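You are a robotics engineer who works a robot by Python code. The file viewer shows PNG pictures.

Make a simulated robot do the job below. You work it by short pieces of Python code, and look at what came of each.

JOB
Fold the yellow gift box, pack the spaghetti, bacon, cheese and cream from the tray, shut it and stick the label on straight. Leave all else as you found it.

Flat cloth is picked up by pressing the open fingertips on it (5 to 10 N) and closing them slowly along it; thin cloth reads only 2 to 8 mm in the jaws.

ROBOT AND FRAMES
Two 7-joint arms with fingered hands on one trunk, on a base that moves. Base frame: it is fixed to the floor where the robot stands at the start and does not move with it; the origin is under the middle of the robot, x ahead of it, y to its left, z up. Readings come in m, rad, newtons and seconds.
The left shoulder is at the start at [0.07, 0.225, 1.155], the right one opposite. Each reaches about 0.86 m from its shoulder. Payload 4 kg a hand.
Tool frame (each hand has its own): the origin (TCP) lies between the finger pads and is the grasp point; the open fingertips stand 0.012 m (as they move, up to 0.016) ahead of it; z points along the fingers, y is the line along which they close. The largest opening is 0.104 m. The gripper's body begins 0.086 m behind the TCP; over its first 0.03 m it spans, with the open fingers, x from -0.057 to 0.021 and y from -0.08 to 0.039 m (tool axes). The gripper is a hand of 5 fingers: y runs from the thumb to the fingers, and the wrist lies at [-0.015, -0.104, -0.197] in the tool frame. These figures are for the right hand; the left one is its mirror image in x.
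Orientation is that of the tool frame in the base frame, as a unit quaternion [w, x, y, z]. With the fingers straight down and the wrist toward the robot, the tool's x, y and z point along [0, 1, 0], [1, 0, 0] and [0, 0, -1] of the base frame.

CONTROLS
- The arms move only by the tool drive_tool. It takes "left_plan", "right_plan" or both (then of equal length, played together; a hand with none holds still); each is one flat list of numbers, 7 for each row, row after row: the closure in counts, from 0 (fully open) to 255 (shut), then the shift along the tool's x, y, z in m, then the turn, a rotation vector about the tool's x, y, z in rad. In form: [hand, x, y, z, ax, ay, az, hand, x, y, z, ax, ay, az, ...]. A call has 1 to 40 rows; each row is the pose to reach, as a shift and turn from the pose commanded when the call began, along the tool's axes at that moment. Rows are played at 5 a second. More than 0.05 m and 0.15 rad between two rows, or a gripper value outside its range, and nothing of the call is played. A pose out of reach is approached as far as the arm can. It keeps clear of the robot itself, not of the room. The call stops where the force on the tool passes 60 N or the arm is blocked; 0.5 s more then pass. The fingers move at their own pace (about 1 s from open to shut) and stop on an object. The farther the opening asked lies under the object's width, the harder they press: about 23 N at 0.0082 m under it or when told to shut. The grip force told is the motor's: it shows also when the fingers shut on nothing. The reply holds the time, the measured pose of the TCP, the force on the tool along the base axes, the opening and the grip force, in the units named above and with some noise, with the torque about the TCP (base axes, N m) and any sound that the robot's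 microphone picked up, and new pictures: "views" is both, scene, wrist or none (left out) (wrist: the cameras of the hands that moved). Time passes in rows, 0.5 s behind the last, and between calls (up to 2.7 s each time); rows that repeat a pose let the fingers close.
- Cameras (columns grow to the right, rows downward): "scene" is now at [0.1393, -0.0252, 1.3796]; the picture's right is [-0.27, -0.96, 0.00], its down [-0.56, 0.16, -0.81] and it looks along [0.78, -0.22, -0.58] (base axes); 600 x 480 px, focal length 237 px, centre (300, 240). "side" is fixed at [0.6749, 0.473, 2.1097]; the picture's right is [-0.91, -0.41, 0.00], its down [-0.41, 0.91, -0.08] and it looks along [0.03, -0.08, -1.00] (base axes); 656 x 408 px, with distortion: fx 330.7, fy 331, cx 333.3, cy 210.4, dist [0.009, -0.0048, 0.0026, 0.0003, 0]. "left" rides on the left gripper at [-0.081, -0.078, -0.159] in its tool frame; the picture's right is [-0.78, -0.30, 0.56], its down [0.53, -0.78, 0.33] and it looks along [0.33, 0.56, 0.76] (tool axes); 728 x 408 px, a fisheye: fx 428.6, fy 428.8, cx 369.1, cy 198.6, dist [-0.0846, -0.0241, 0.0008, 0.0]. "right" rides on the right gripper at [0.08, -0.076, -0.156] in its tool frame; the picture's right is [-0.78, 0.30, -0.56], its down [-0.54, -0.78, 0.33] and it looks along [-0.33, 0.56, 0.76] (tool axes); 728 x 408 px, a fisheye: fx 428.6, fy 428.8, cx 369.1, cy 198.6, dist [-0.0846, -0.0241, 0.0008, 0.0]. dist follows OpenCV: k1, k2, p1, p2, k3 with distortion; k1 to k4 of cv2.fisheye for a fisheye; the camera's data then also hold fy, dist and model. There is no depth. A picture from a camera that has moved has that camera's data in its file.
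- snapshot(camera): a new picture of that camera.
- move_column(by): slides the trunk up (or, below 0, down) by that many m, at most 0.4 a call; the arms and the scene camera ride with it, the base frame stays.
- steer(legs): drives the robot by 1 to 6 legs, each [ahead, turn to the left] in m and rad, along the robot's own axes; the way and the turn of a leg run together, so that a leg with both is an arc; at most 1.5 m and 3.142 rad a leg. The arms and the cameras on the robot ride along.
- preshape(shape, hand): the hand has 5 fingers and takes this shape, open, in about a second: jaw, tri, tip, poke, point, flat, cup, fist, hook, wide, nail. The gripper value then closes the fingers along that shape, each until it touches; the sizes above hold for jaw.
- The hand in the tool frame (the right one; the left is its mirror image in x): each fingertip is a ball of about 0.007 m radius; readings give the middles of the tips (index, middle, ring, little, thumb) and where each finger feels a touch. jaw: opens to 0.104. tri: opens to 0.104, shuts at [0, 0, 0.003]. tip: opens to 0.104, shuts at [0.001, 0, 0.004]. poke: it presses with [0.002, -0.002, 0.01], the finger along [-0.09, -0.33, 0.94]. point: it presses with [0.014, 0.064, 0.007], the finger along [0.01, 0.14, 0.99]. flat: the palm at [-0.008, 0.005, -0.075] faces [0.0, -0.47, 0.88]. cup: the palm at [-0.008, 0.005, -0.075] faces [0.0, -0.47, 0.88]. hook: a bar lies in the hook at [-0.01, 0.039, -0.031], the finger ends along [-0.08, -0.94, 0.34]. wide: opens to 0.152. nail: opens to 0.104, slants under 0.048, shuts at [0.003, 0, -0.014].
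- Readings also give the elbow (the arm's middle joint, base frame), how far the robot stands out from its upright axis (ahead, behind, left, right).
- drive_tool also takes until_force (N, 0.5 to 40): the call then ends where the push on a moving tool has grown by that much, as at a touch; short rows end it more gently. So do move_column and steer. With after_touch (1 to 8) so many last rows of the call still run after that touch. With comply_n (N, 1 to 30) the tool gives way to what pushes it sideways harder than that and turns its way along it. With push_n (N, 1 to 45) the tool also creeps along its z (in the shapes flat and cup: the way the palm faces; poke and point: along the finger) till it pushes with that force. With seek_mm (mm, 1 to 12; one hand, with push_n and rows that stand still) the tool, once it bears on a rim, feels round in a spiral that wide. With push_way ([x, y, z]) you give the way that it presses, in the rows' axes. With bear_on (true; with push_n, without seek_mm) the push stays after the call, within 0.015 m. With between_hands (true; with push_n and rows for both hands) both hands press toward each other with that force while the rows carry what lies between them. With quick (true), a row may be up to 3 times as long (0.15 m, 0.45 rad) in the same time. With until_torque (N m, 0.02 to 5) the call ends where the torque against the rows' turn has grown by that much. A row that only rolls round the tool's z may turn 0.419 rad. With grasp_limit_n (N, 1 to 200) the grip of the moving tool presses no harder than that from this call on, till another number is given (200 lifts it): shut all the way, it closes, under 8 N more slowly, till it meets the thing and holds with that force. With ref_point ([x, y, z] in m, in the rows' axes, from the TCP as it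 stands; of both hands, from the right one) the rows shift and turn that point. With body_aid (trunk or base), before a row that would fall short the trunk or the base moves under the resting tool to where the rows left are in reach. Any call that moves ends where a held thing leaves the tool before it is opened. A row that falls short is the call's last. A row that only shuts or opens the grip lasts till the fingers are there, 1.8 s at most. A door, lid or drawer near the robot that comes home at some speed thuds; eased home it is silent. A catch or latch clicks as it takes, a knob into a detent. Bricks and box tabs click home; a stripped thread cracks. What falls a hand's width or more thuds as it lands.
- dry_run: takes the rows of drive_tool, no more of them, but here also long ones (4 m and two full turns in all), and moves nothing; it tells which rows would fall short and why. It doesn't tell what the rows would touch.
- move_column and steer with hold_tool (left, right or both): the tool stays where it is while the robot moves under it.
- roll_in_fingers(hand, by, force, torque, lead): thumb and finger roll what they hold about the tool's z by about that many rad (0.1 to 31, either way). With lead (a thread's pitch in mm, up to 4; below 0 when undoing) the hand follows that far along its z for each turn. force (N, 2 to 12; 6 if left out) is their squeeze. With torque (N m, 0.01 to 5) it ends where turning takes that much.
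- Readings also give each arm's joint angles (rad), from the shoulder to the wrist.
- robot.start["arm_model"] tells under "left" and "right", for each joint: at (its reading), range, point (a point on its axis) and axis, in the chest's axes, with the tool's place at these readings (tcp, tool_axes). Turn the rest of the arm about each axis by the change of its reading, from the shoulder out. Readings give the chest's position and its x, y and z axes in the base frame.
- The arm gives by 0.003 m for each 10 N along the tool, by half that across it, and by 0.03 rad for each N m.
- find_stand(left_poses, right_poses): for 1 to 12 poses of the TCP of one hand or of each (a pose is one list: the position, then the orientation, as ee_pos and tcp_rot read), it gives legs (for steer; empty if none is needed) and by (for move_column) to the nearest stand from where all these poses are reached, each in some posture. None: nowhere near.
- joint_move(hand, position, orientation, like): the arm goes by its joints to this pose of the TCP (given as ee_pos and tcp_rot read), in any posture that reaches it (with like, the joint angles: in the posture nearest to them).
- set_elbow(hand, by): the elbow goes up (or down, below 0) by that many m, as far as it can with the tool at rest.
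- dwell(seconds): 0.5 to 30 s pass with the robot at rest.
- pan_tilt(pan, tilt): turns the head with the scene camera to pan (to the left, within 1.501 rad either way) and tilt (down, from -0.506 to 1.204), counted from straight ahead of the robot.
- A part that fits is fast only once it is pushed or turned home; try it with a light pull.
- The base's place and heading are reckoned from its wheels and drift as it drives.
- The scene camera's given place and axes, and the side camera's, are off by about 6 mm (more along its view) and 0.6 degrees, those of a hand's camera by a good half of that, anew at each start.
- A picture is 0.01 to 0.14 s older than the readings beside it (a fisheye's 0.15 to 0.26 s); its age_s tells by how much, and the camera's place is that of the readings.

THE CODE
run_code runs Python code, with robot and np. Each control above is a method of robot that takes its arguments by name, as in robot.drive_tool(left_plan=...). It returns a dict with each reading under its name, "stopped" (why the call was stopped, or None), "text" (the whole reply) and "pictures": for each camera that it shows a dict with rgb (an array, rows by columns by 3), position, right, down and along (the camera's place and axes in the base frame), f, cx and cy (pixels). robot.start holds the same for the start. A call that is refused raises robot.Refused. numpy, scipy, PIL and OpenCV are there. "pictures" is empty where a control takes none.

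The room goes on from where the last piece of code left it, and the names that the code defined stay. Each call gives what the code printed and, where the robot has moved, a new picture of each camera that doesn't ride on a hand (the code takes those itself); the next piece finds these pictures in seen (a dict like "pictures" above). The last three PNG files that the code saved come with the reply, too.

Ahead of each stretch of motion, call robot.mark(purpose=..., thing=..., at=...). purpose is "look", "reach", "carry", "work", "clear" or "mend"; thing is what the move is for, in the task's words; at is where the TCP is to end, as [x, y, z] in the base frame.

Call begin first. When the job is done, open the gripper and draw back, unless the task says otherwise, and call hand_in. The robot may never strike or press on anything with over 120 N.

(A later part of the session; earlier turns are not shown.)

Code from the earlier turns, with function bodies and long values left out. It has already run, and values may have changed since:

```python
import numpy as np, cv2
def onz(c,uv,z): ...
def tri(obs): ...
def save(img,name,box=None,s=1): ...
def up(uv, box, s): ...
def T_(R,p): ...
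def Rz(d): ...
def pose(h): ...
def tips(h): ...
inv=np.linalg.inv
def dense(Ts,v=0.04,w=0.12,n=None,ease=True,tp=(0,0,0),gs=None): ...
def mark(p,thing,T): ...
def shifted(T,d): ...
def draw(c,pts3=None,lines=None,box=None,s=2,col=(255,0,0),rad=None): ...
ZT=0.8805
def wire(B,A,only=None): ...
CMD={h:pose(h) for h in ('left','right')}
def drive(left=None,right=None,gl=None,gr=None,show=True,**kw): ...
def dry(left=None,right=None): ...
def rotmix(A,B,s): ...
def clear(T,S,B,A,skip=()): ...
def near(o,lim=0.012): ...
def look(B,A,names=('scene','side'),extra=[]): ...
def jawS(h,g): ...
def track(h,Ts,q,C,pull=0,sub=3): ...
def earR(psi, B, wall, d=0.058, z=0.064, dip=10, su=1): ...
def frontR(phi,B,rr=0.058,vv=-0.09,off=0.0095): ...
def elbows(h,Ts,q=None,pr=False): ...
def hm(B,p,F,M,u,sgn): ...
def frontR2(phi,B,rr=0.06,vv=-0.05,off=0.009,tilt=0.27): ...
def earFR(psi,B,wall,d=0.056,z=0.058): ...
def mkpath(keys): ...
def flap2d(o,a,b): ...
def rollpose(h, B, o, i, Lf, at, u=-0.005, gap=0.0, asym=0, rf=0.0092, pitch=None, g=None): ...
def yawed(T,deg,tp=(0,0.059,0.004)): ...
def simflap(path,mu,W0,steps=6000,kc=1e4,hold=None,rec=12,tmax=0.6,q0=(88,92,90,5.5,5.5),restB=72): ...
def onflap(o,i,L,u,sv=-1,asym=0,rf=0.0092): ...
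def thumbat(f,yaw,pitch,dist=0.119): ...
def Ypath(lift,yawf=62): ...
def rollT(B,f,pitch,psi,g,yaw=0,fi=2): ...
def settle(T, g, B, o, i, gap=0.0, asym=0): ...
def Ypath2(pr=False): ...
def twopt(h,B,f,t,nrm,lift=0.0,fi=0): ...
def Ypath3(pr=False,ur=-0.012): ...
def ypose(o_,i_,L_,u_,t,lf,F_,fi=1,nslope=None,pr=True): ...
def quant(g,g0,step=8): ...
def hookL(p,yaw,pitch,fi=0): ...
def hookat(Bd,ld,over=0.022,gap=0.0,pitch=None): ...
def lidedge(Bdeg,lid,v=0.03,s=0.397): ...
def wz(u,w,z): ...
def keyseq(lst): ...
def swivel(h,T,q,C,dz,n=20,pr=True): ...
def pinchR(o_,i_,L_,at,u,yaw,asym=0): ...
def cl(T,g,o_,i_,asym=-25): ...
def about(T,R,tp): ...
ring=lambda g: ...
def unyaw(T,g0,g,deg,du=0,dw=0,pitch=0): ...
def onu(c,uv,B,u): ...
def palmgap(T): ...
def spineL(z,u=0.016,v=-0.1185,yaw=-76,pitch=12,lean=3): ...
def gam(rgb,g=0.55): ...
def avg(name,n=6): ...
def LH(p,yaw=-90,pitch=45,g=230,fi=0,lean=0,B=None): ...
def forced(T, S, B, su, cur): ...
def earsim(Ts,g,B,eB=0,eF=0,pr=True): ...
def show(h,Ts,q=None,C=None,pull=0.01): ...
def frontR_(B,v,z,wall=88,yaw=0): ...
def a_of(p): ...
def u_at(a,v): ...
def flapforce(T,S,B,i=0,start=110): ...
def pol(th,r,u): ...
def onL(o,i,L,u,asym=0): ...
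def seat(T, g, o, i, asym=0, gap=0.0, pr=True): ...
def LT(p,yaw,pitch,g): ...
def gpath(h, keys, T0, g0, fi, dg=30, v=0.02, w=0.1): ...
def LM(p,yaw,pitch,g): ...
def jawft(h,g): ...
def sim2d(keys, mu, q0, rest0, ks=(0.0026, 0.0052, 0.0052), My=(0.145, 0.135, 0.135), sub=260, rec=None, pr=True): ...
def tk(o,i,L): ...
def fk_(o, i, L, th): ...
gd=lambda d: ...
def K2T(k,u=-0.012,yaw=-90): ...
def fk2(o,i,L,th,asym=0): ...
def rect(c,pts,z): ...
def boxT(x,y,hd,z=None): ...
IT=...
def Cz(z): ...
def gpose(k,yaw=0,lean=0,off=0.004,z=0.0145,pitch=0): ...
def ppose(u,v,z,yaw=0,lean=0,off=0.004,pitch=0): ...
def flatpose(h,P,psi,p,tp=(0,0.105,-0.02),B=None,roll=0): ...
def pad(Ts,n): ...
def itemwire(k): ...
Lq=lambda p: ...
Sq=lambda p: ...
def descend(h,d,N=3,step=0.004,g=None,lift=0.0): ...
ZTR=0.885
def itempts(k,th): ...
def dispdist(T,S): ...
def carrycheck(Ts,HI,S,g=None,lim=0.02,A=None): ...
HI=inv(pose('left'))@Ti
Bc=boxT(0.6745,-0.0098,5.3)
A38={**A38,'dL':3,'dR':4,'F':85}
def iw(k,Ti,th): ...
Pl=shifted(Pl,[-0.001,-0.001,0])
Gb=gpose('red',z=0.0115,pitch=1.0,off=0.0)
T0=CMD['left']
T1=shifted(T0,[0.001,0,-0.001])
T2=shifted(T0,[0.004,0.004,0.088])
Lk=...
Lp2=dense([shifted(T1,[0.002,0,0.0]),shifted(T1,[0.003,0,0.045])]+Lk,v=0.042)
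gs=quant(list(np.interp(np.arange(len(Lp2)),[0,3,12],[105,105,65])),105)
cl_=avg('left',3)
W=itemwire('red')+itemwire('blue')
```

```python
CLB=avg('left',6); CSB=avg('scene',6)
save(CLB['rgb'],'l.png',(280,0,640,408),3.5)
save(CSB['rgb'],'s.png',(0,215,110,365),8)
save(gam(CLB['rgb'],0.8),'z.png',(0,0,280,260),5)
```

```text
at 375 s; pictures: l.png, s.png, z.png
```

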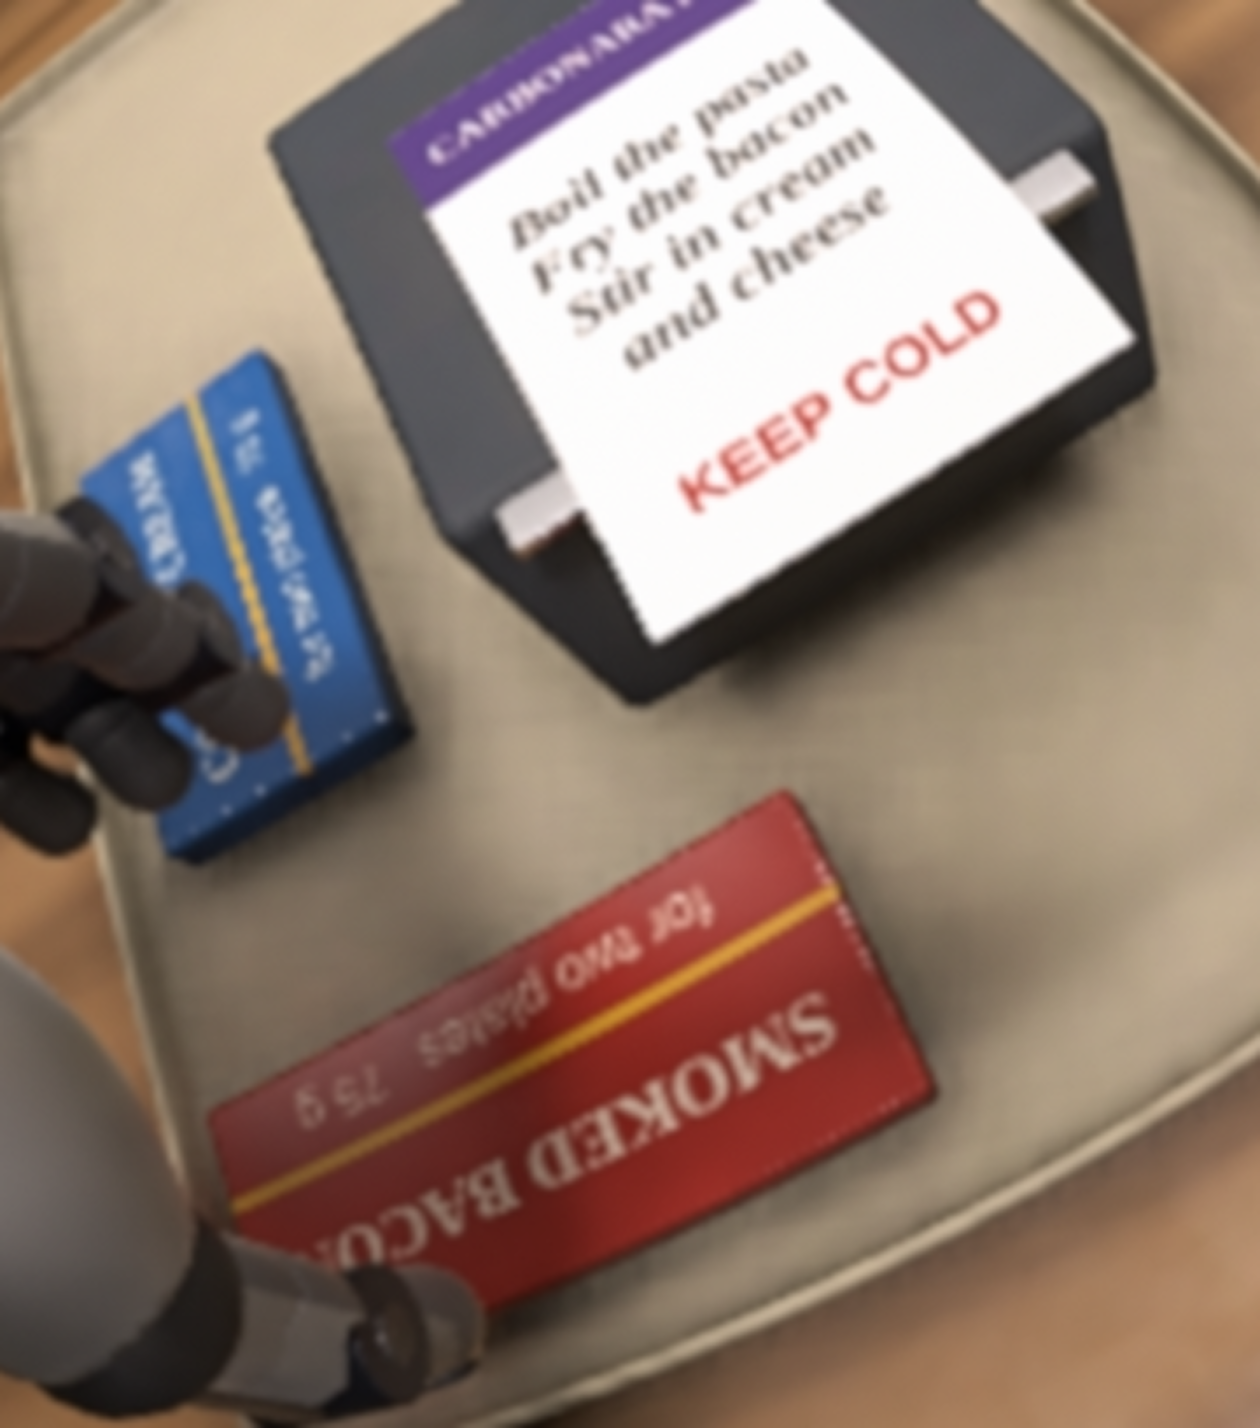

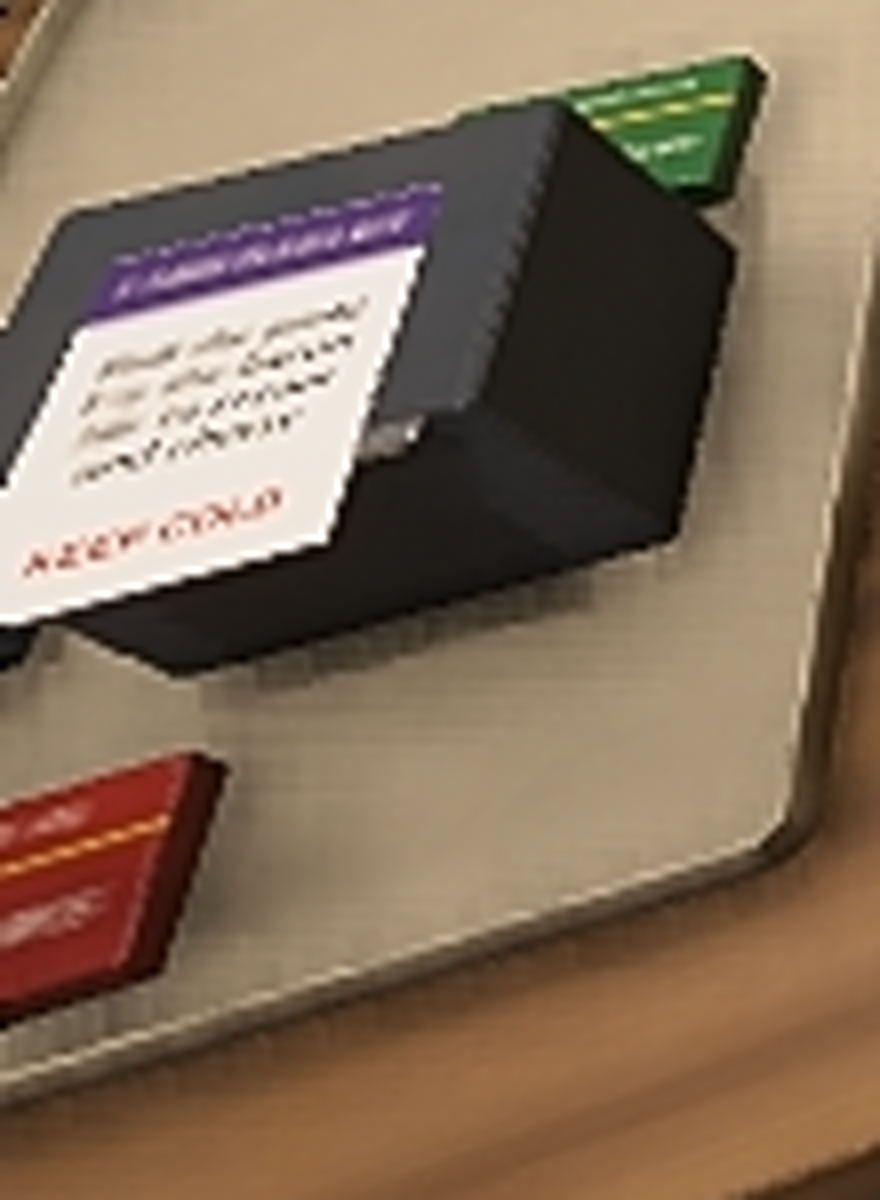

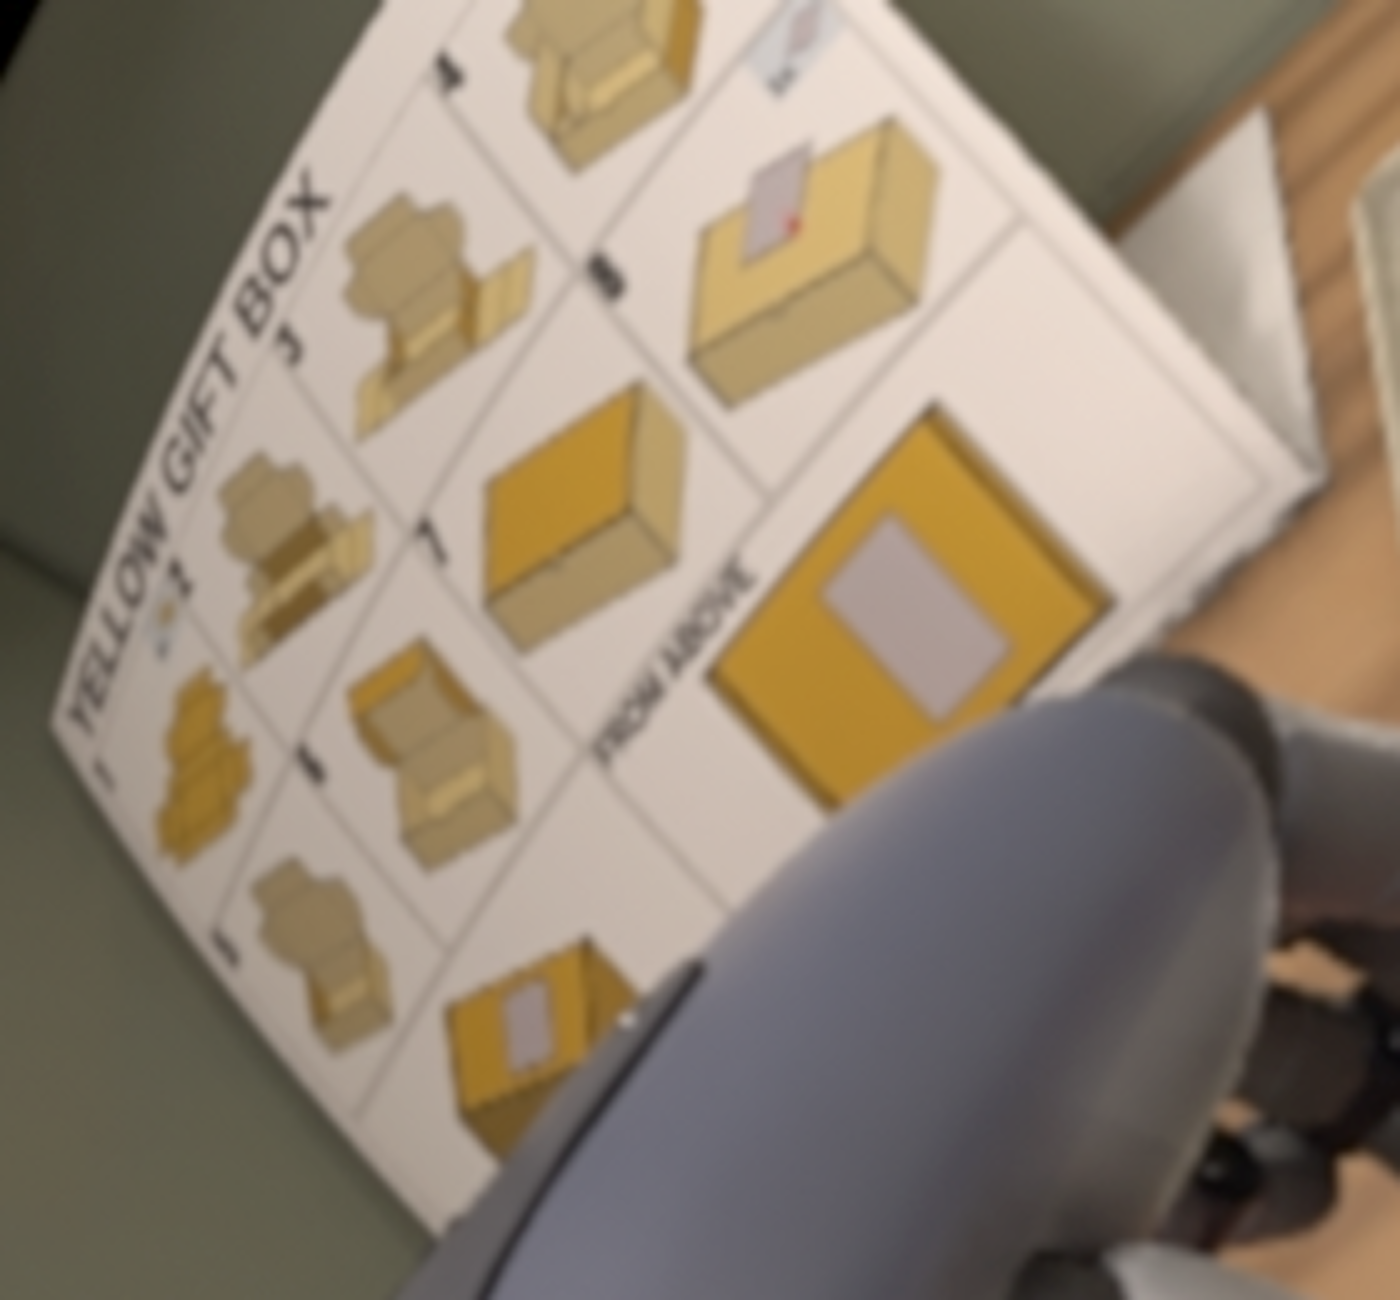

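```python
Lq=lambda p:(CLB,up(p,(280,0),3.5)); Sq=lambda p:(CSB,up(p,(0,215),8))
for k,o in {'bacon far-right top':[Lq((788,789)),Sq((192,750))],'bacon near-right top':[Lq((932,1088)),Sq((124,965))],'bacon near-right bot':[Lq((937,1096)),Sq((162,975))],
 'label near-right':[Lq((1137,338)),Sq((331,543))],'label hdr-left':[Lq((425,212)),Sq((78,330))],'label far-left':[Lq((385,140)),Sq((112,258))],'disp near-left bot':[Lq((640,708)),Sq((178,678))],'disp near-right bot':[Lq((1157,385)),Sq((678,542))],'disp far-left top':[Lq((267,138)),Sq((68,212))]}.items():
    Xx,e=tri(o); print(k,Xx.round(4),round(Xx[2]-ZT,4),e)
for z in (0.894,0.896):
    print(z,[onz(*Lq(p),z).round(4) for p in ((207,1112),(788,789),(932,1088),(490,1312))])
print('rim',[onz(*Lq(p),0.8935).round(4) for p in ((560,1408),(900,1255),(1250,1045))])
print('cream bot',[onz(*Lq(p),0.885).round(4) for p in ((415,735),(197,865),(280,372))])
for z in (0.897,0.9): print('cream top',z,[onz(*Lq(p),z).round(4) for p in ((388,716),(168,850),(258,347),(78,476))])
```

```text
bacon far-right top [0.6331 0.4588 0.8929] 0.0124 [array([-0., -0.]), array([-0.,  0.])]
bacon near-right top [0.577  0.4544 0.8919] 0.0114 [array([-0. ,  0.3]), array([ 0.1, -0.1])]
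bacon near-right bot [0.5774 0.4551 0.8819] 0.0014 [array([ 0. , -0.3]), array([-0.1,  0.1])]
label near-right [0.6362 0.3819 0.9559] 0.0754 [array([0.6, 1.8]), array([ 0. , -0.4])]
label hdr-left [0.7243 0.4642 0.9567] 0.0762 [array([0.3, 0.5]), array([-0.1, -0.2])]
label far-left [0.7484 0.4656 0.9562] 0.0757 [array([-0.1, -0.2]), array([0. , 0.1])]
disp near-left bot [0.6641 0.4796 0.8839] 0.0034 [array([0. , 0.1]), array([ 0., -0.])]
disp near-right bot [0.6709 0.3634 0.8827] 0.0022 [array([0.2, 0.6]), array([ 0. , -0.2])]
disp far-left top [0.7743 0.4878 0.9528] 0.0723 [array([-0., -0.]), array([0., 0.])]
0.894 [array([0.623 , 0.5812, 0.894 ]), array([0.6326, 0.4587, 0.894 ]), array([0.5767, 0.454 , 0.894 ]), array([0.5694, 0.5346, 0.894 ])]
0.896 [array([0.6223, 0.5798, 0.896 ]), array([0.6317, 0.4584, 0.896 ]), array([0.5764, 0.4538, 0.896 ]), array([0.5691, 0.5337, 0.896 ])]
rim [array([0.5494, 0.5271, 0.8935]), array([0.5542, 0.4669, 0.8935]), array([0.559 , 0.4046, 0.8935])]
cream bot [array([0.6812, 0.5228, 0.885 ]), array([0.6781, 0.5777, 0.885 ]), array([0.7873, 0.5289, 0.885 ])]
cream top 0.897 [array([0.6802, 0.5221, 0.897 ]), array([0.6771, 0.5761, 0.897 ]), array([0.7857, 0.5272, 0.897 ]), array([0.7835, 0.5826, 0.897 ])]
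cream top 0.9 [array([0.6783, 0.5208, 0.9   ]), array([0.6752, 0.574 , 0.9   ]), array([0.7824, 0.5258, 0.9   ]), array([0.7802, 0.5805, 0.9   ])]
at 375 s; pictures: none, as the robot has not moved
```

```python
IT['red'].update(c=[0.5996,0.5173],h=4.7,lx=0.056,ly=0.1224,top=0.0145)
IT['blue'].update(c=[0.7316,0.552],h=3.1,lx=0.106,ly=0.055,top=0.0165)
Gb=shifted(gpose('red',z=0.0115,pitch=0.3,off=0.003),[0.0015,0,0])
drive(left=dense([CMD['left'],shifted(Gb,[0,0,0.012])],v=0.025),gl=92)
print(tips('left'))
c=avg('left',2); draw(c,lines=itemwire('red')).save('l.png')
```

```text
t 376.1 stopped: None
  left [0.6056 0.5153 0.9035] F [-0.9, 0.0, 0.1] M [0.01, 0.02, 0.01] gap 0.0661 gf 0.1 q [ 1.4   1.74 -1.58  1.91  1.32 -0.77  0.36]
  > left joints allow a turn about the tool's z of: [3.142, -2.618]
  > stops so far: 1
  err left [ 0.0043  0.001  -0.005 ] 0.002
[[0.6463 0.5124 0.8998]
 [0.6448 0.5292 0.8998]
 [0.6439 0.5462 0.9031]
 [0.6444 0.5614 0.9157]
 [0.5651 0.5117 0.9005]]
at 376 s; pictures: scene, side, l.png
```

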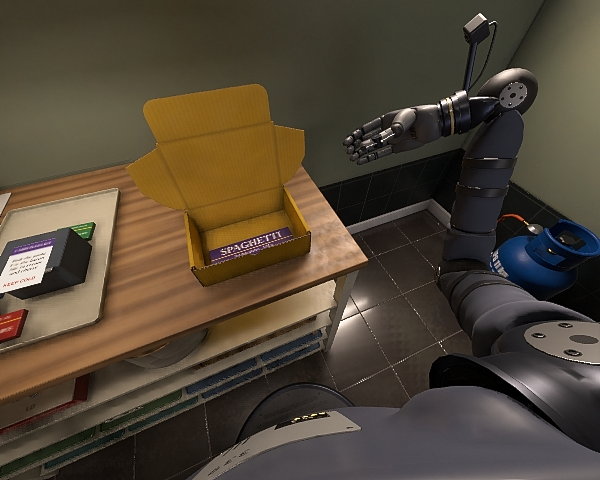

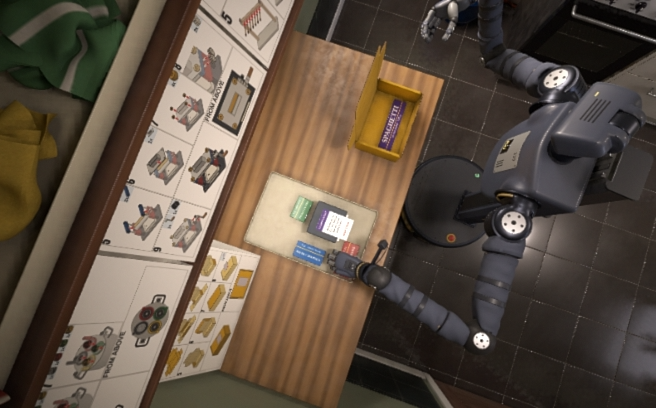

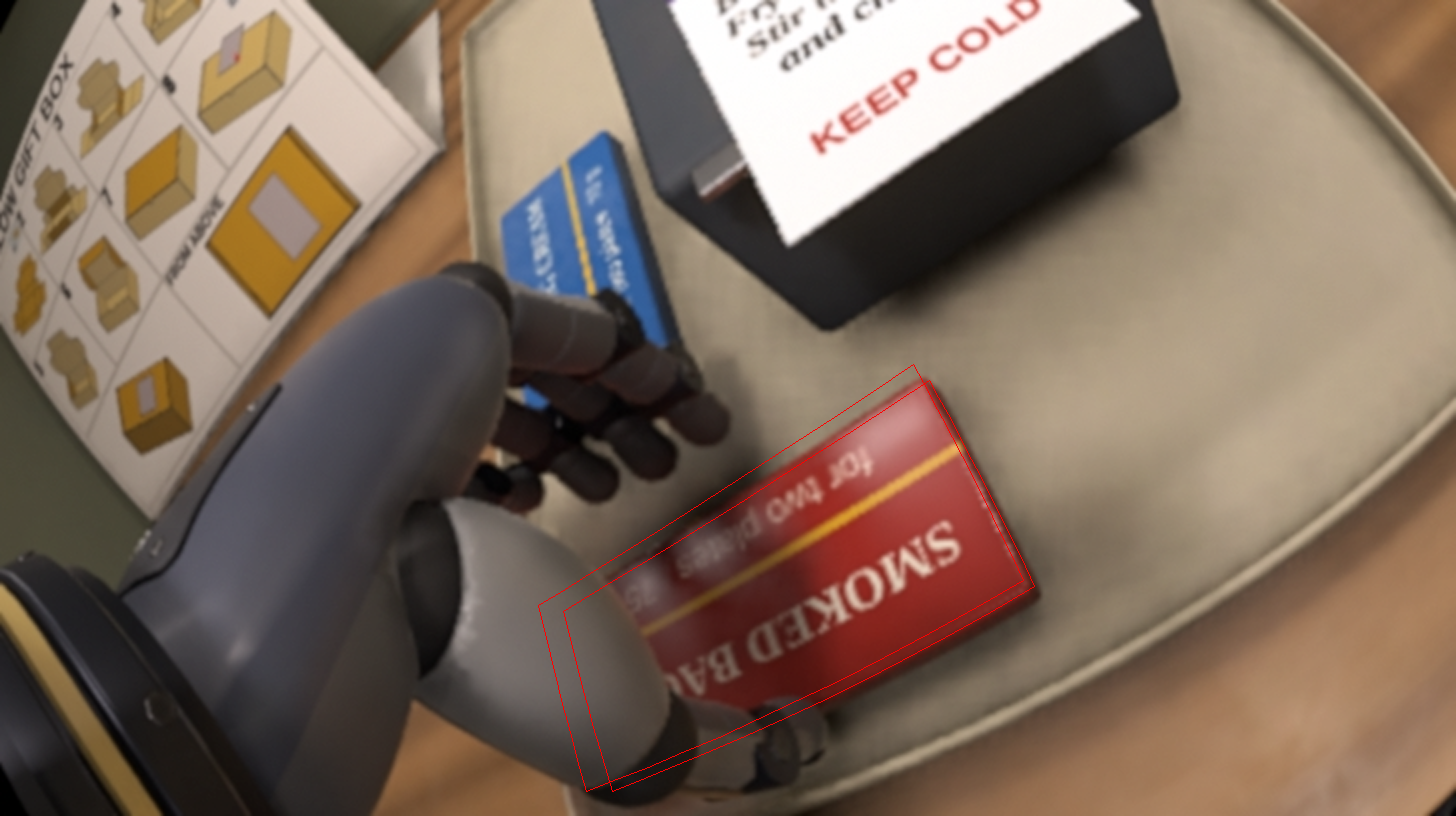

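```python
CLB2=avg('left',6)
f=lambda p,z:onz(CLB2,up(p,(0,0),2),z).round(4)
for z in (0.893,0.895): print(z,[f(p,z) for p in ((930,378),(1036,592),(830,706),(610,577))])
print('rim',[f(p,0.8935) for p in ((800,805),(1000,710),(1250,565))])
print(tri([(CLB2,up((930,378),(0,0),2)),Lq((788,789)),Sq((192,750))]),tri([(CLB2,up((1036,592),(0,0),2)),Lq((932,1088)),Sq((124,965))]))
draw(CLB2,pts3=tips('left'),rad=0.007,box=(280,150,560,408),s=4).save('l.png'); print(pose('left')[:3,3],CLB2['position'])
```

```text
0.893 [array([0.6287, 0.4567, 0.893 ]), array([0.5738, 0.4528, 0.893 ]), array([0.5688, 0.5033, 0.893 ]), array([0.6216, 0.5547, 0.893 ])]
0.895 [array([0.6275, 0.4564, 0.895 ]), array([0.5733, 0.4524, 0.895 ]), array([0.5684, 0.5024, 0.895 ]), array([0.6206, 0.5531, 0.895 ])]
rim [array([0.5491, 0.5167, 0.8935]), array([0.554 , 0.4677, 0.8935]), array([0.5575, 0.4102, 0.8935])]
(array([0.6315, 0.4579, 0.893 ]), [array([-4.4, -3.9]), array([2.3, 1.5]), array([0.2, 0.5])]) (array([0.5757, 0.4535, 0.8928]), [array([-2.9, -3.4]), array([1.9, 1.6]), array([-0.1,  0.3])])
[0.6056 0.5153 0.9035] [0.5363 0.4239 1.0589]
at 376 s; pictures: l.png
```

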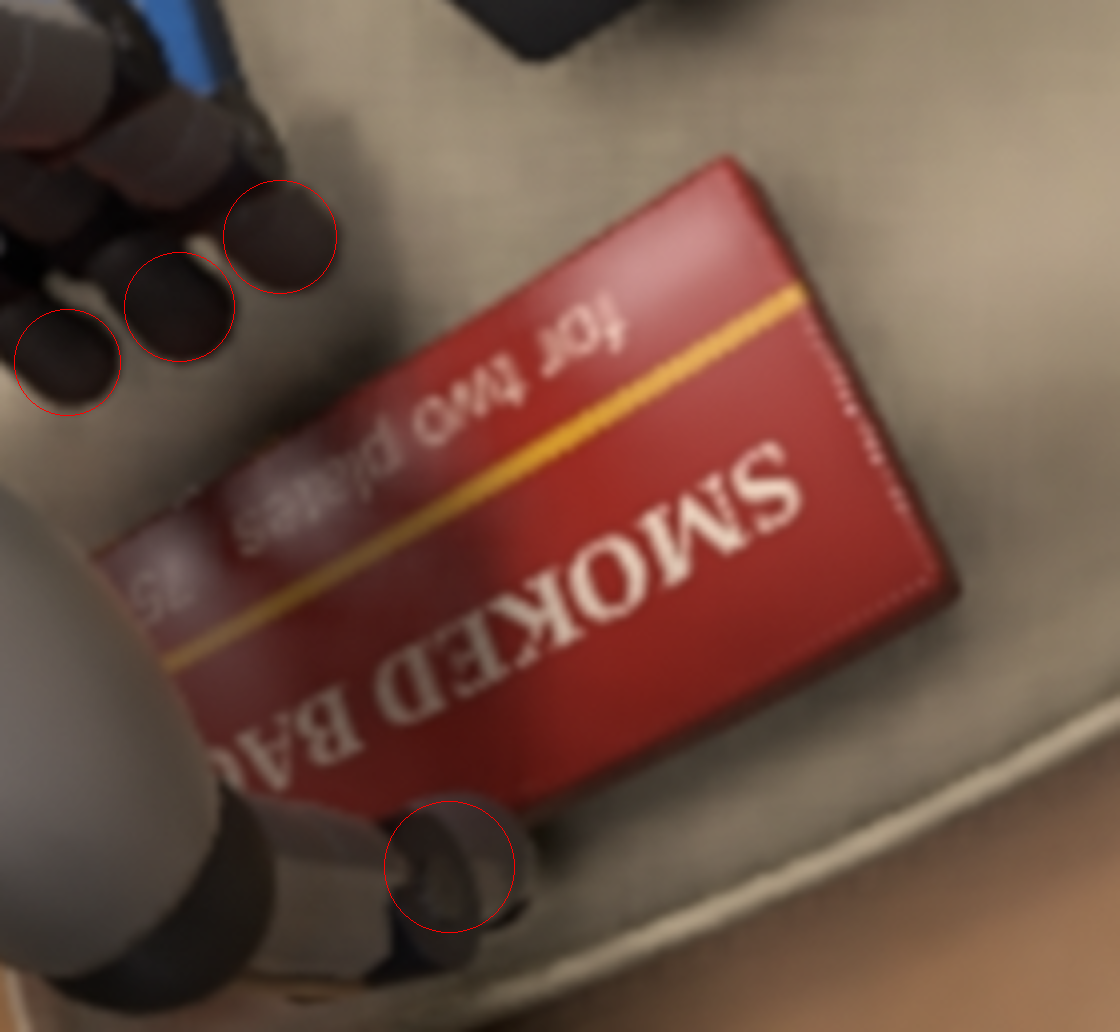

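```python
T0=CMD['left']; Ts=[shifted(T0,[-0.0045,0,0.0]),shifted(T0,[-0.006,0,-0.002])]+[shifted(T0,[-0.006,0,-z]) for z in (0.005,0.008,0.011,0.014)]
drive(left=Ts,gl=92,until_force=2.5)
print(tips('left'))
c=avg('left',3); draw(c,pts3=tips('left'),rad=0.007,box=(280,150,560,408),s=4).save('l.png')
```

```text
t 377.5 stopped: stopped in row 4 (left hand): the force on the tool changed by as much as was asked; the commanded pose now lies on the row's line, as far along as the tool got
  left [0.5997 0.5134 0.9032] F [2.1, 1.3, 1.0] M [0.0, 0.0, 0.05] gap 0.0661 gf 0.1 q [ 1.39  1.76 -1.57  1.94  1.31 -0.76  0.37]
  > left_touch: [-, -, -, -, [-0.0031, -0.0459, 0.0071]]
  > left joints allow a turn about the tool's z of: [3.142, -2.618]
  > stops so far: 1
  > stopped in row 4 (left hand): the force on the tool changed by as much as was asked; the commanded pose now lies on the row's line, as far along as the tool got
[[0.6404 0.5105 0.8995]
 [0.6389 0.5273 0.8995]
 [0.638  0.5443 0.9028]
 [0.6385 0.5595 0.9154]
 [0.5603 0.5103 0.8996]]
at 377 s; pictures: scene, side, l.png
```

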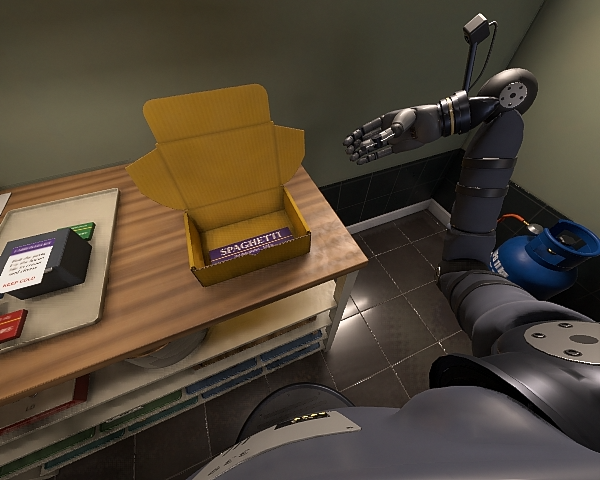

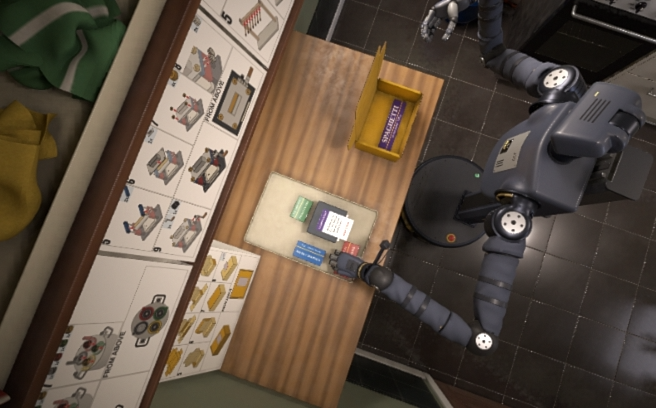

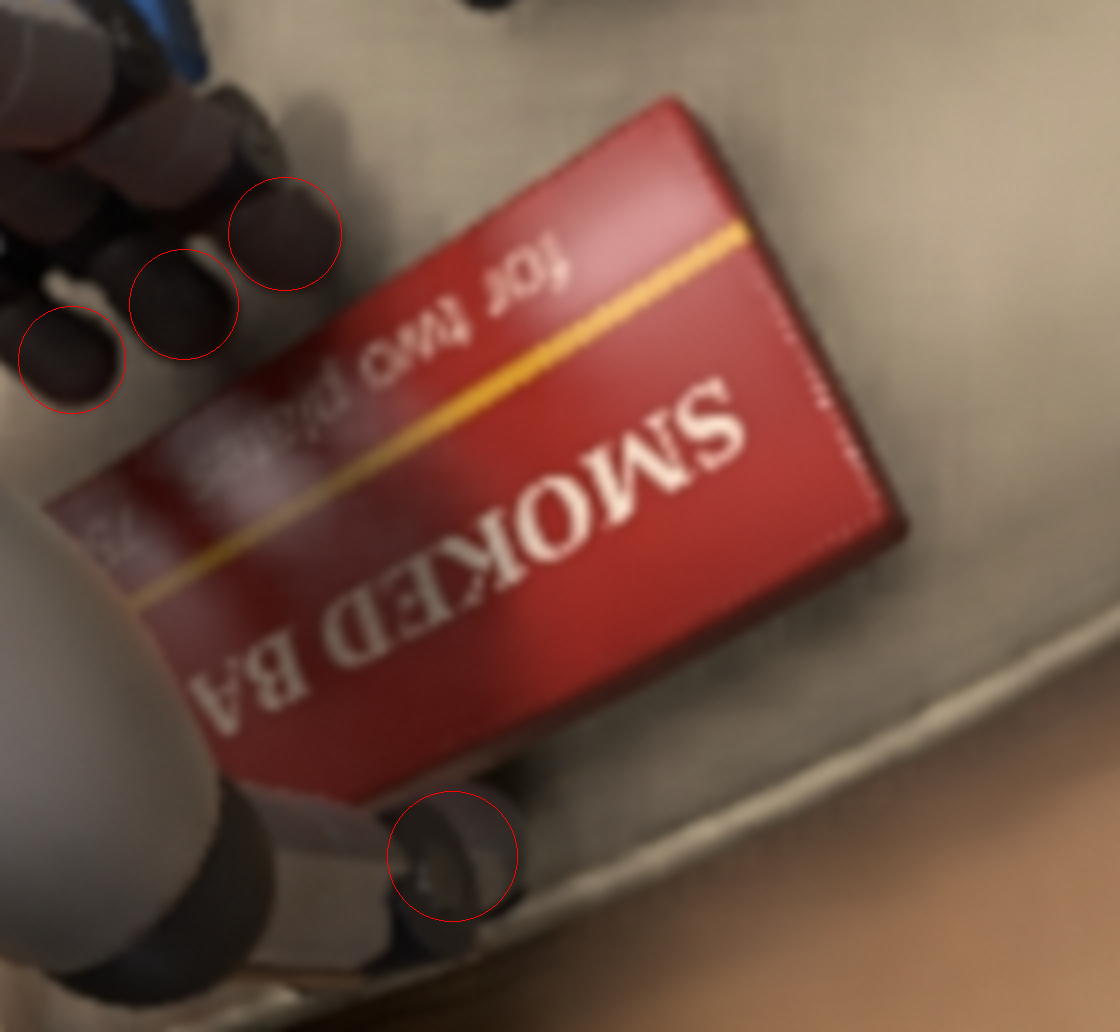

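```python
f=lambda p,z:onz(c,up(p,(280,150),4),z).round(4)
print('near edge top',f((893,515),0.895),f((470,745),0.895),'far',f((675,95),0.895),f((47,508),0.895),'rim',f((600,885),0.897))
T0=CMD['left']; Ts=[shifted(T0,[0.002,0,-0.001])]+[shifted(T0,[0.0028+0.15*z,0,-z]) for z in (0.003,0.005,0.007,0.009,0.011)]
drive(left=Ts,gl=92,until_force=3.5)
print(tips('left'))
c=avg('left',3); draw(c,pts3=tips('left'),rad=0.007,box=(280,150,560,408),s=4).save('l.png')
```

```text
near edge top [0.5768 0.4544 0.895 ] [0.5727 0.5071 0.895 ] far [0.6328 0.4593 0.895 ] [0.6245 0.5594 0.895 ] rim [0.5522 0.496  0.897 ]
t 379.5 stopped: stopped in row 6 (left hand): the force on the tool changed by as much as was asked; the commanded pose now lies on the row's line, as far along as the tool got
  left [0.6043 0.5136 0.8965] F [1.5, 0.0, 1.3] M [0.0, -0.11, -0.01] gap 0.0675 gf 0.0 q [ 1.37  1.74 -1.58  1.92  1.3  -0.74  0.38]
  > left_touch: [-, [0.0085, 0.0397, 0.0117], -, -, [-0.0005, -0.0502, 0.0006]]
  > left joints allow a turn about the tool's z of: [3.142, -2.618]
  > stops so far: 1
  > stopped in row 6 (left hand): the force on the tool changed by as much as was asked; the commanded pose now lies on the row's line, as far along as the tool got
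[[0.645  0.5107 0.8928]
 [0.6435 0.5275 0.8929]
 [0.6426 0.5445 0.8962]
 [0.643  0.5596 0.9089]
 [0.5614 0.5101 0.8927]]
at 379 s; pictures: scene, side, l.png
```

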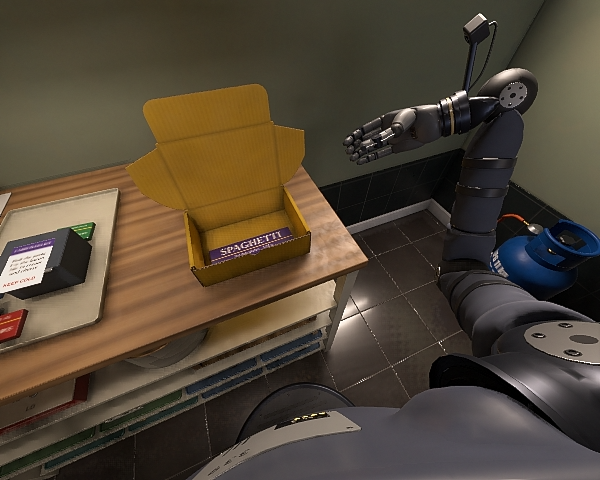

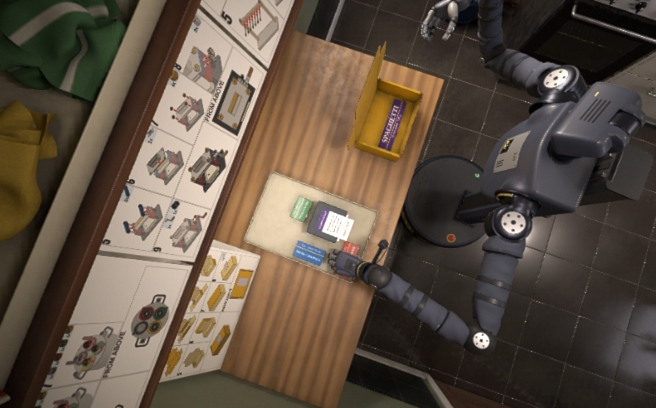

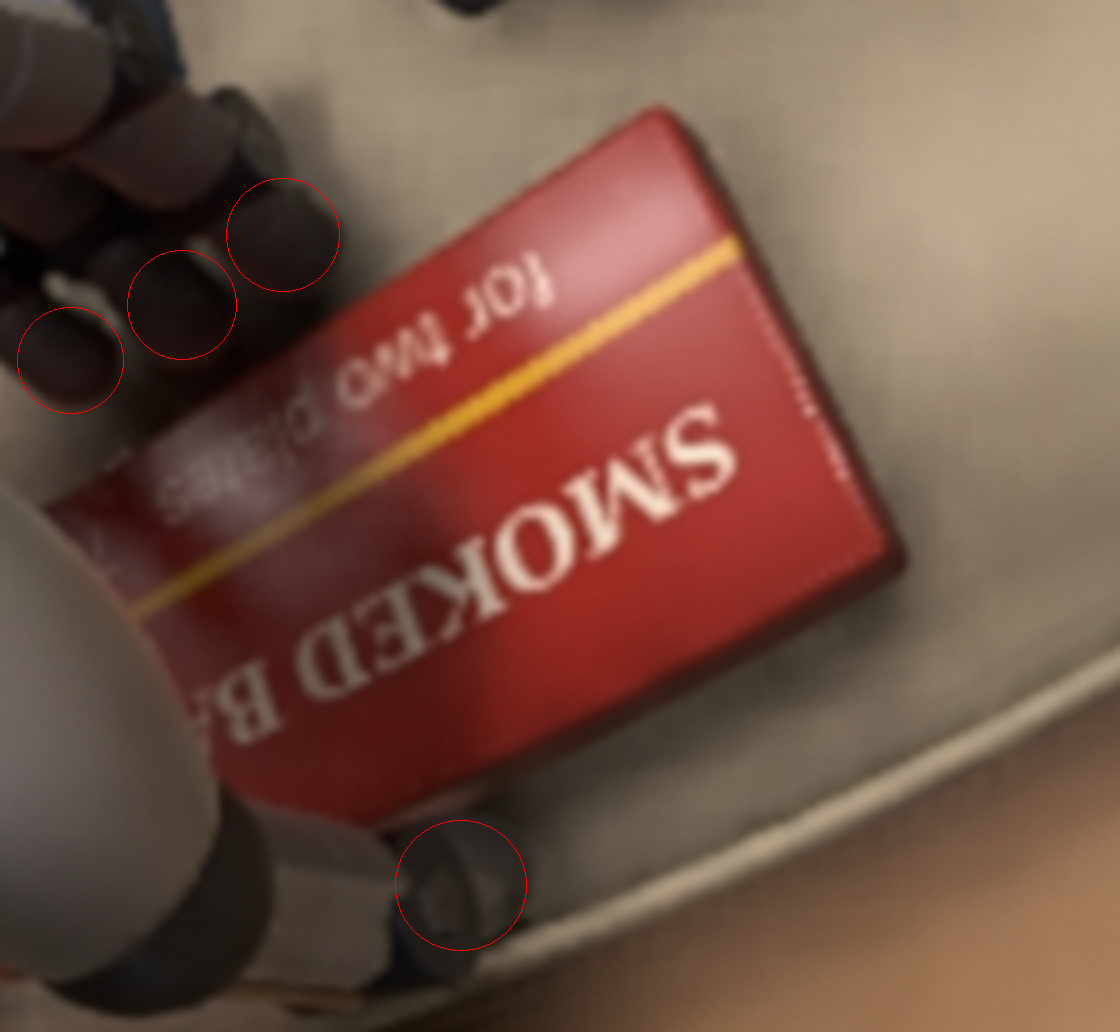

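```python
T=shifted(CMD['left'],[-0.001,0,0.0003])
drive(left=[T,T],gl=[130,255],grasp_limit_n=9)
print(tips('left'))
c=avg('left',3); draw(c,pts3=tips('left'),rad=0.007,box=(280,150,560,408),s=4).save('l.png')
```

```text
t 380.4 stopped: None
  left [0.6012 0.5143 0.8962] F [0.8, 0.3, 1.3] M [0.02, -0.02, 0.0] gap 0.055 gf 5.5 q [ 1.37  1.75 -1.58  1.92  1.3  -0.74  0.38]
  > left_touch: [[-0.0058, 0.0266, 0.0042], [0.0075, 0.0321, 0.0118], [0.0283, 0.0262, 0.0006], -, [-0.0004, -0.0322, 0.0024]]
  > left joints allow a turn about the tool's z of: [3.142, -2.618]
  > stops so far: 1
  err left [-0.0021  0.0007 -0.0006] 0.003
[[0.6342 0.5108 0.8918]
 [0.6327 0.5279 0.8925]
 [0.6309 0.5446 0.8955]
 [0.6285 0.5597 0.909 ]
 [0.5633 0.5117 0.8927]]
at 380 s; pictures: scene, side, l.png
```

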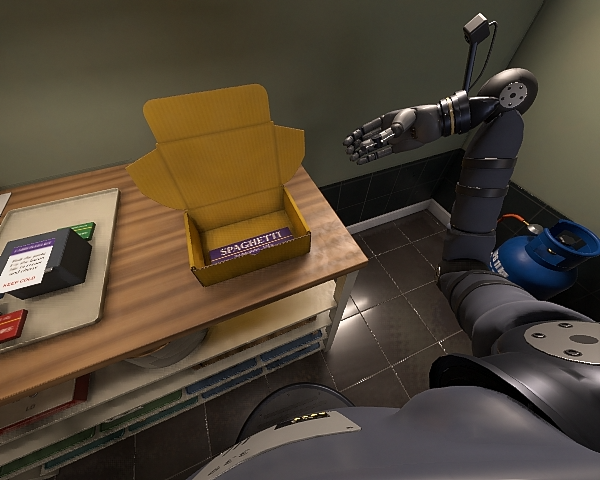

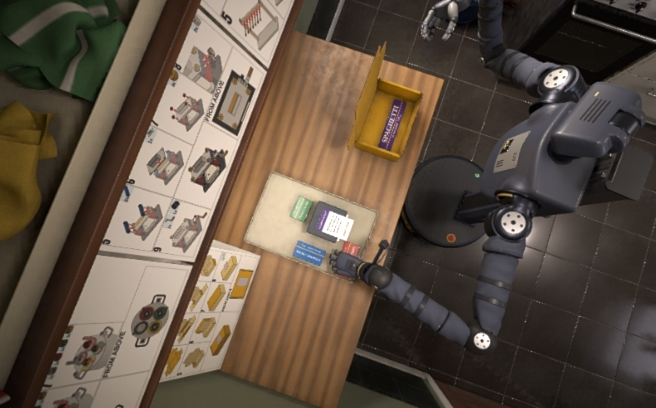

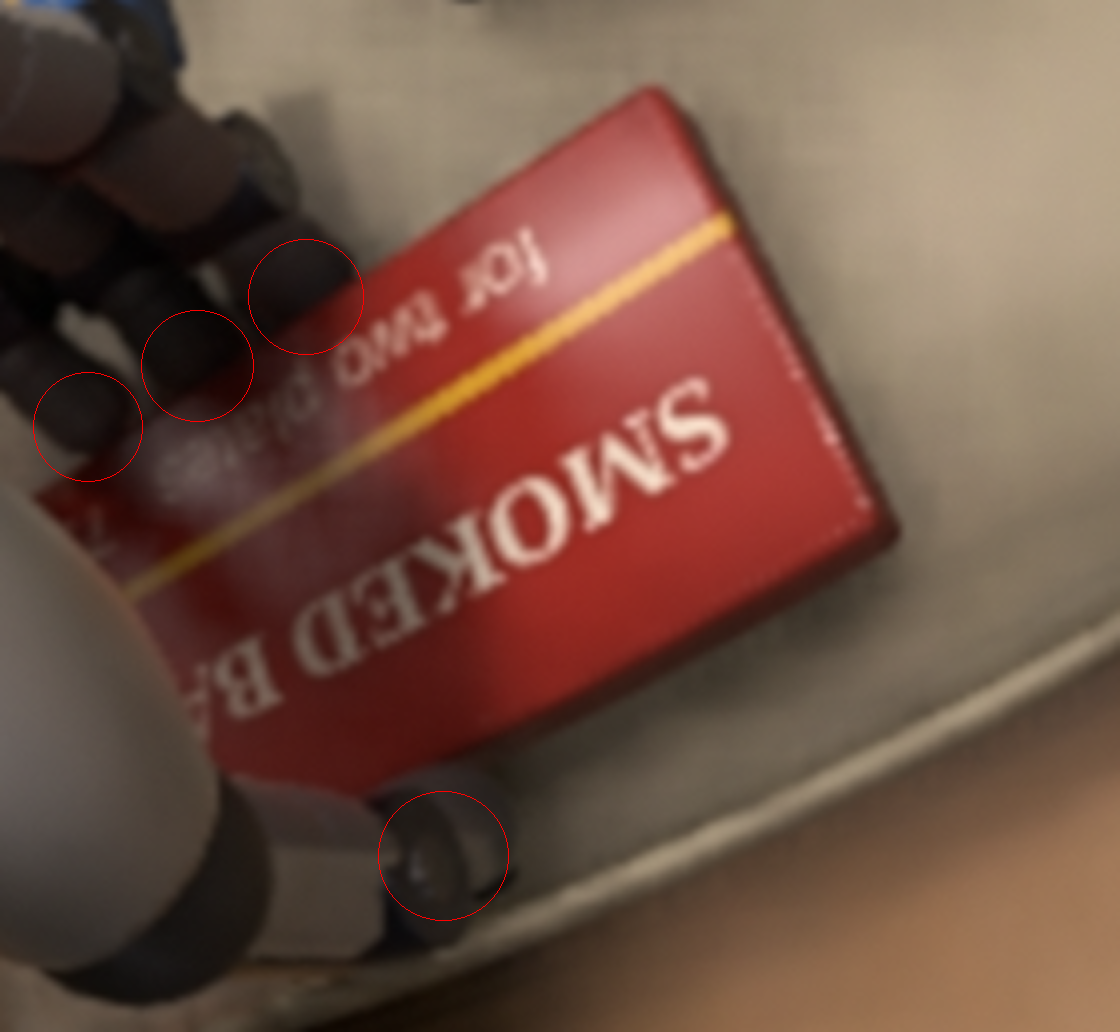

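```python
Ti=T_(Rz(4.7),[0.5995,0.5175,ZTR]); HI=inv(pose('left'))@Ti; S=itempts('red',0.010)
Pl=Bc@T_(np.eye(3),[-0.025,0,0.0178])@inv(HI)
T0=CMD['left']
Lk=[T0,shifted(T0,[0,0,0.02]),shifted(T0,[-0.02,0.003,0.06]),shifted(T0,[-0.024,-0.02,0.105]),T_(rotmix(T0,Pl,0.5),[0.585,0.36,1.012]),T_(rotmix(T0,Pl,0.8),[0.63,0.15,1.012]),shifted(Pl,[0,0.025,0.095]),shifted(Pl,[0,0,0.05]),shifted(Pl,[0,0,0.012])]
Lp=dense(Lk,v=0.038); carrycheck(Lp+[Pl],HI,S); dry(left=Lp+[Pl])
```

```text
0 [0.603 0.514 0.913] item:  disp 30 | hand:  disp 22
1 [0.591 0.516 0.941] item:  disp 16 | hand:  disp 34
2 [0.581 0.512 0.976] item:  disp 18 | hand:  disp 46
3 [0.579 0.491 1.002] item:  disp 36 | hand:  disp 43
4 [0.58  0.462 1.007] item:  disp 41 | hand:  disp 38
5 [0.581 0.424 1.01 ] item:  disp 44 | hand:  disp 41
6 [0.584 0.383 1.012] item:  disp 46 | hand:  disp 42
7 [0.586 0.347 1.012] item:  disp 46 | hand:  disp 46
8 [0.592 0.311 1.012] item:  disp 45 | hand:  disp 57
9 [0.599 0.276 1.012] item:  disp 55 | hand:  disp 79
10 [0.608 0.241 1.012] item:  disp 79 | hand:  disp 98
11 [0.618 0.206 1.012] item:  disp 103 | hand:  disp 123
12 [0.626 0.17  1.012] item:  disp 133 | hand:  disp 153
13 [0.633 0.134 1.012] item:  disp 166 | hand:  disp 186
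14 [0.64  0.095 1.011] item:  disp 203 | hand:  disp 222
15 [0.647 0.056 1.009] item:  disp 241 | hand:  disp 260
16 [0.651 0.023 1.006] item:  disp 274 | hand:  disp 291
17 [ 0.651 -0.002  0.995] item:  disp 297 | hand:  disp 314
18 [ 0.651 -0.015  0.958] item:  disp 310 | hand: F:17(36) disp 324
19 [ 0.651 -0.015  0.933] item:  disp 310 | hand: F:15(36) disp 322
20 [ 0.651 -0.015  0.922] item:  disp 310 | hand: F:14(36) disp 322
21 [ 0.651 -0.015  0.91 ] item: floor:14(0) table:18(0) disp 310 | hand: F:13(36) floor:14(0) table:18(0) disp 320
dry: every row is in reach
left fingertips at the last pose, as now bent (base frame): [[0.681, -0.018, 0.906], [0.68, -0.001, 0.906], [0.678, 0.016, 0.909], [0.676, 0.031, 0.922], [0.611, -0.018, 0.906]]
at 380 s; pictures: scene, side
```

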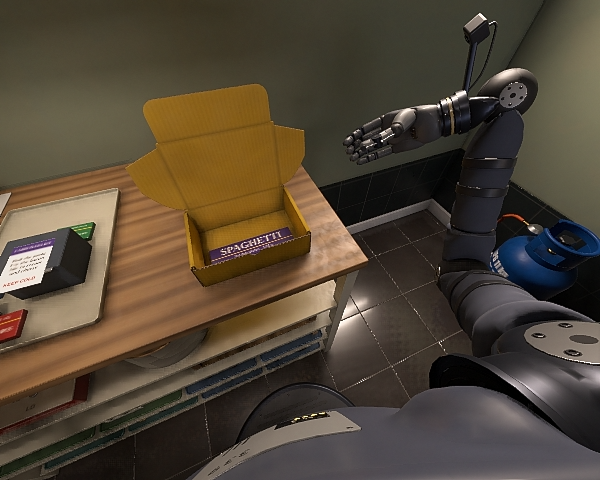

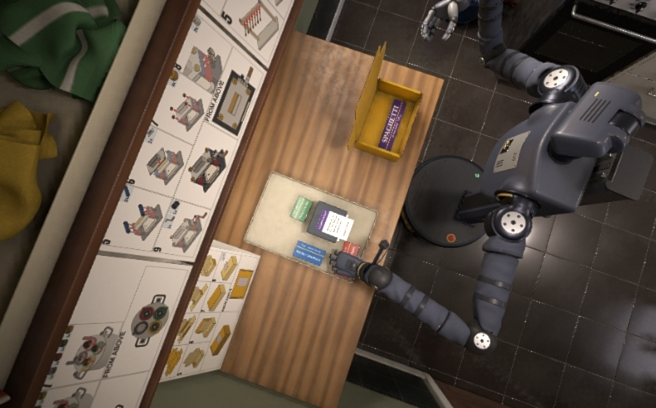

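```python
Lk=[T0,shifted(T0,[0,0,0.018]),shifted(T0,[-0.025,0.004,0.055]),shifted(T0,[-0.028,-0.015,0.105]),T_(rotmix(T0,Pl,0.5),[0.585,0.36,1.012]),T_(rotmix(T0,Pl,0.8),[0.63,0.15,1.012]),shifted(Pl,[0.001,0.025,0.095]),shifted(Pl,[0.002,0,0.05]),shifted(Pl,[0.002,0,0.013])]
Lp=dense(Lk,v=0.036)
mark('carry','bacon',Pl)
drive(left=Lp,gl=255)
c=avg('left',3)
W=iw('red',pose('left')@HI,0.010)+iw('spag',Bc@T_(np.eye(3),[-0.026,0,0.003]),0.0145)
draw(c,lines=W+wire(Bc,A38)).save('l.png'); print((inv(Bc)@pose('left')@HI)[:3,3])
```

```text
t 385.8 stopped: None
  left [ 0.6523 -0.014   0.9218] F [-0.4, 0.5, 0.3] M [0.02, 0.01, -0.02] gap 0.0511 gf 9.2 q [ 1.45  0.29 -1.55  1.96  0.81 -1.7   1.7 ]
  > left_touch: [[-0.0062, 0.028, 0.0037], [0.011, 0.0282, 0.0044], [0.028, 0.0272, 0.0012], -, [0.0004, -0.0297, 0.0027]]
  > left joints allow a turn about the tool's z of: [4.189, -1.571]
  > stops so far: 1
  err left [-0.001   0.0013 -0.0007] 0.006
[-0.0239  0.0011  0.0301]
at 386 s; pictures: scene, side, l.png
```

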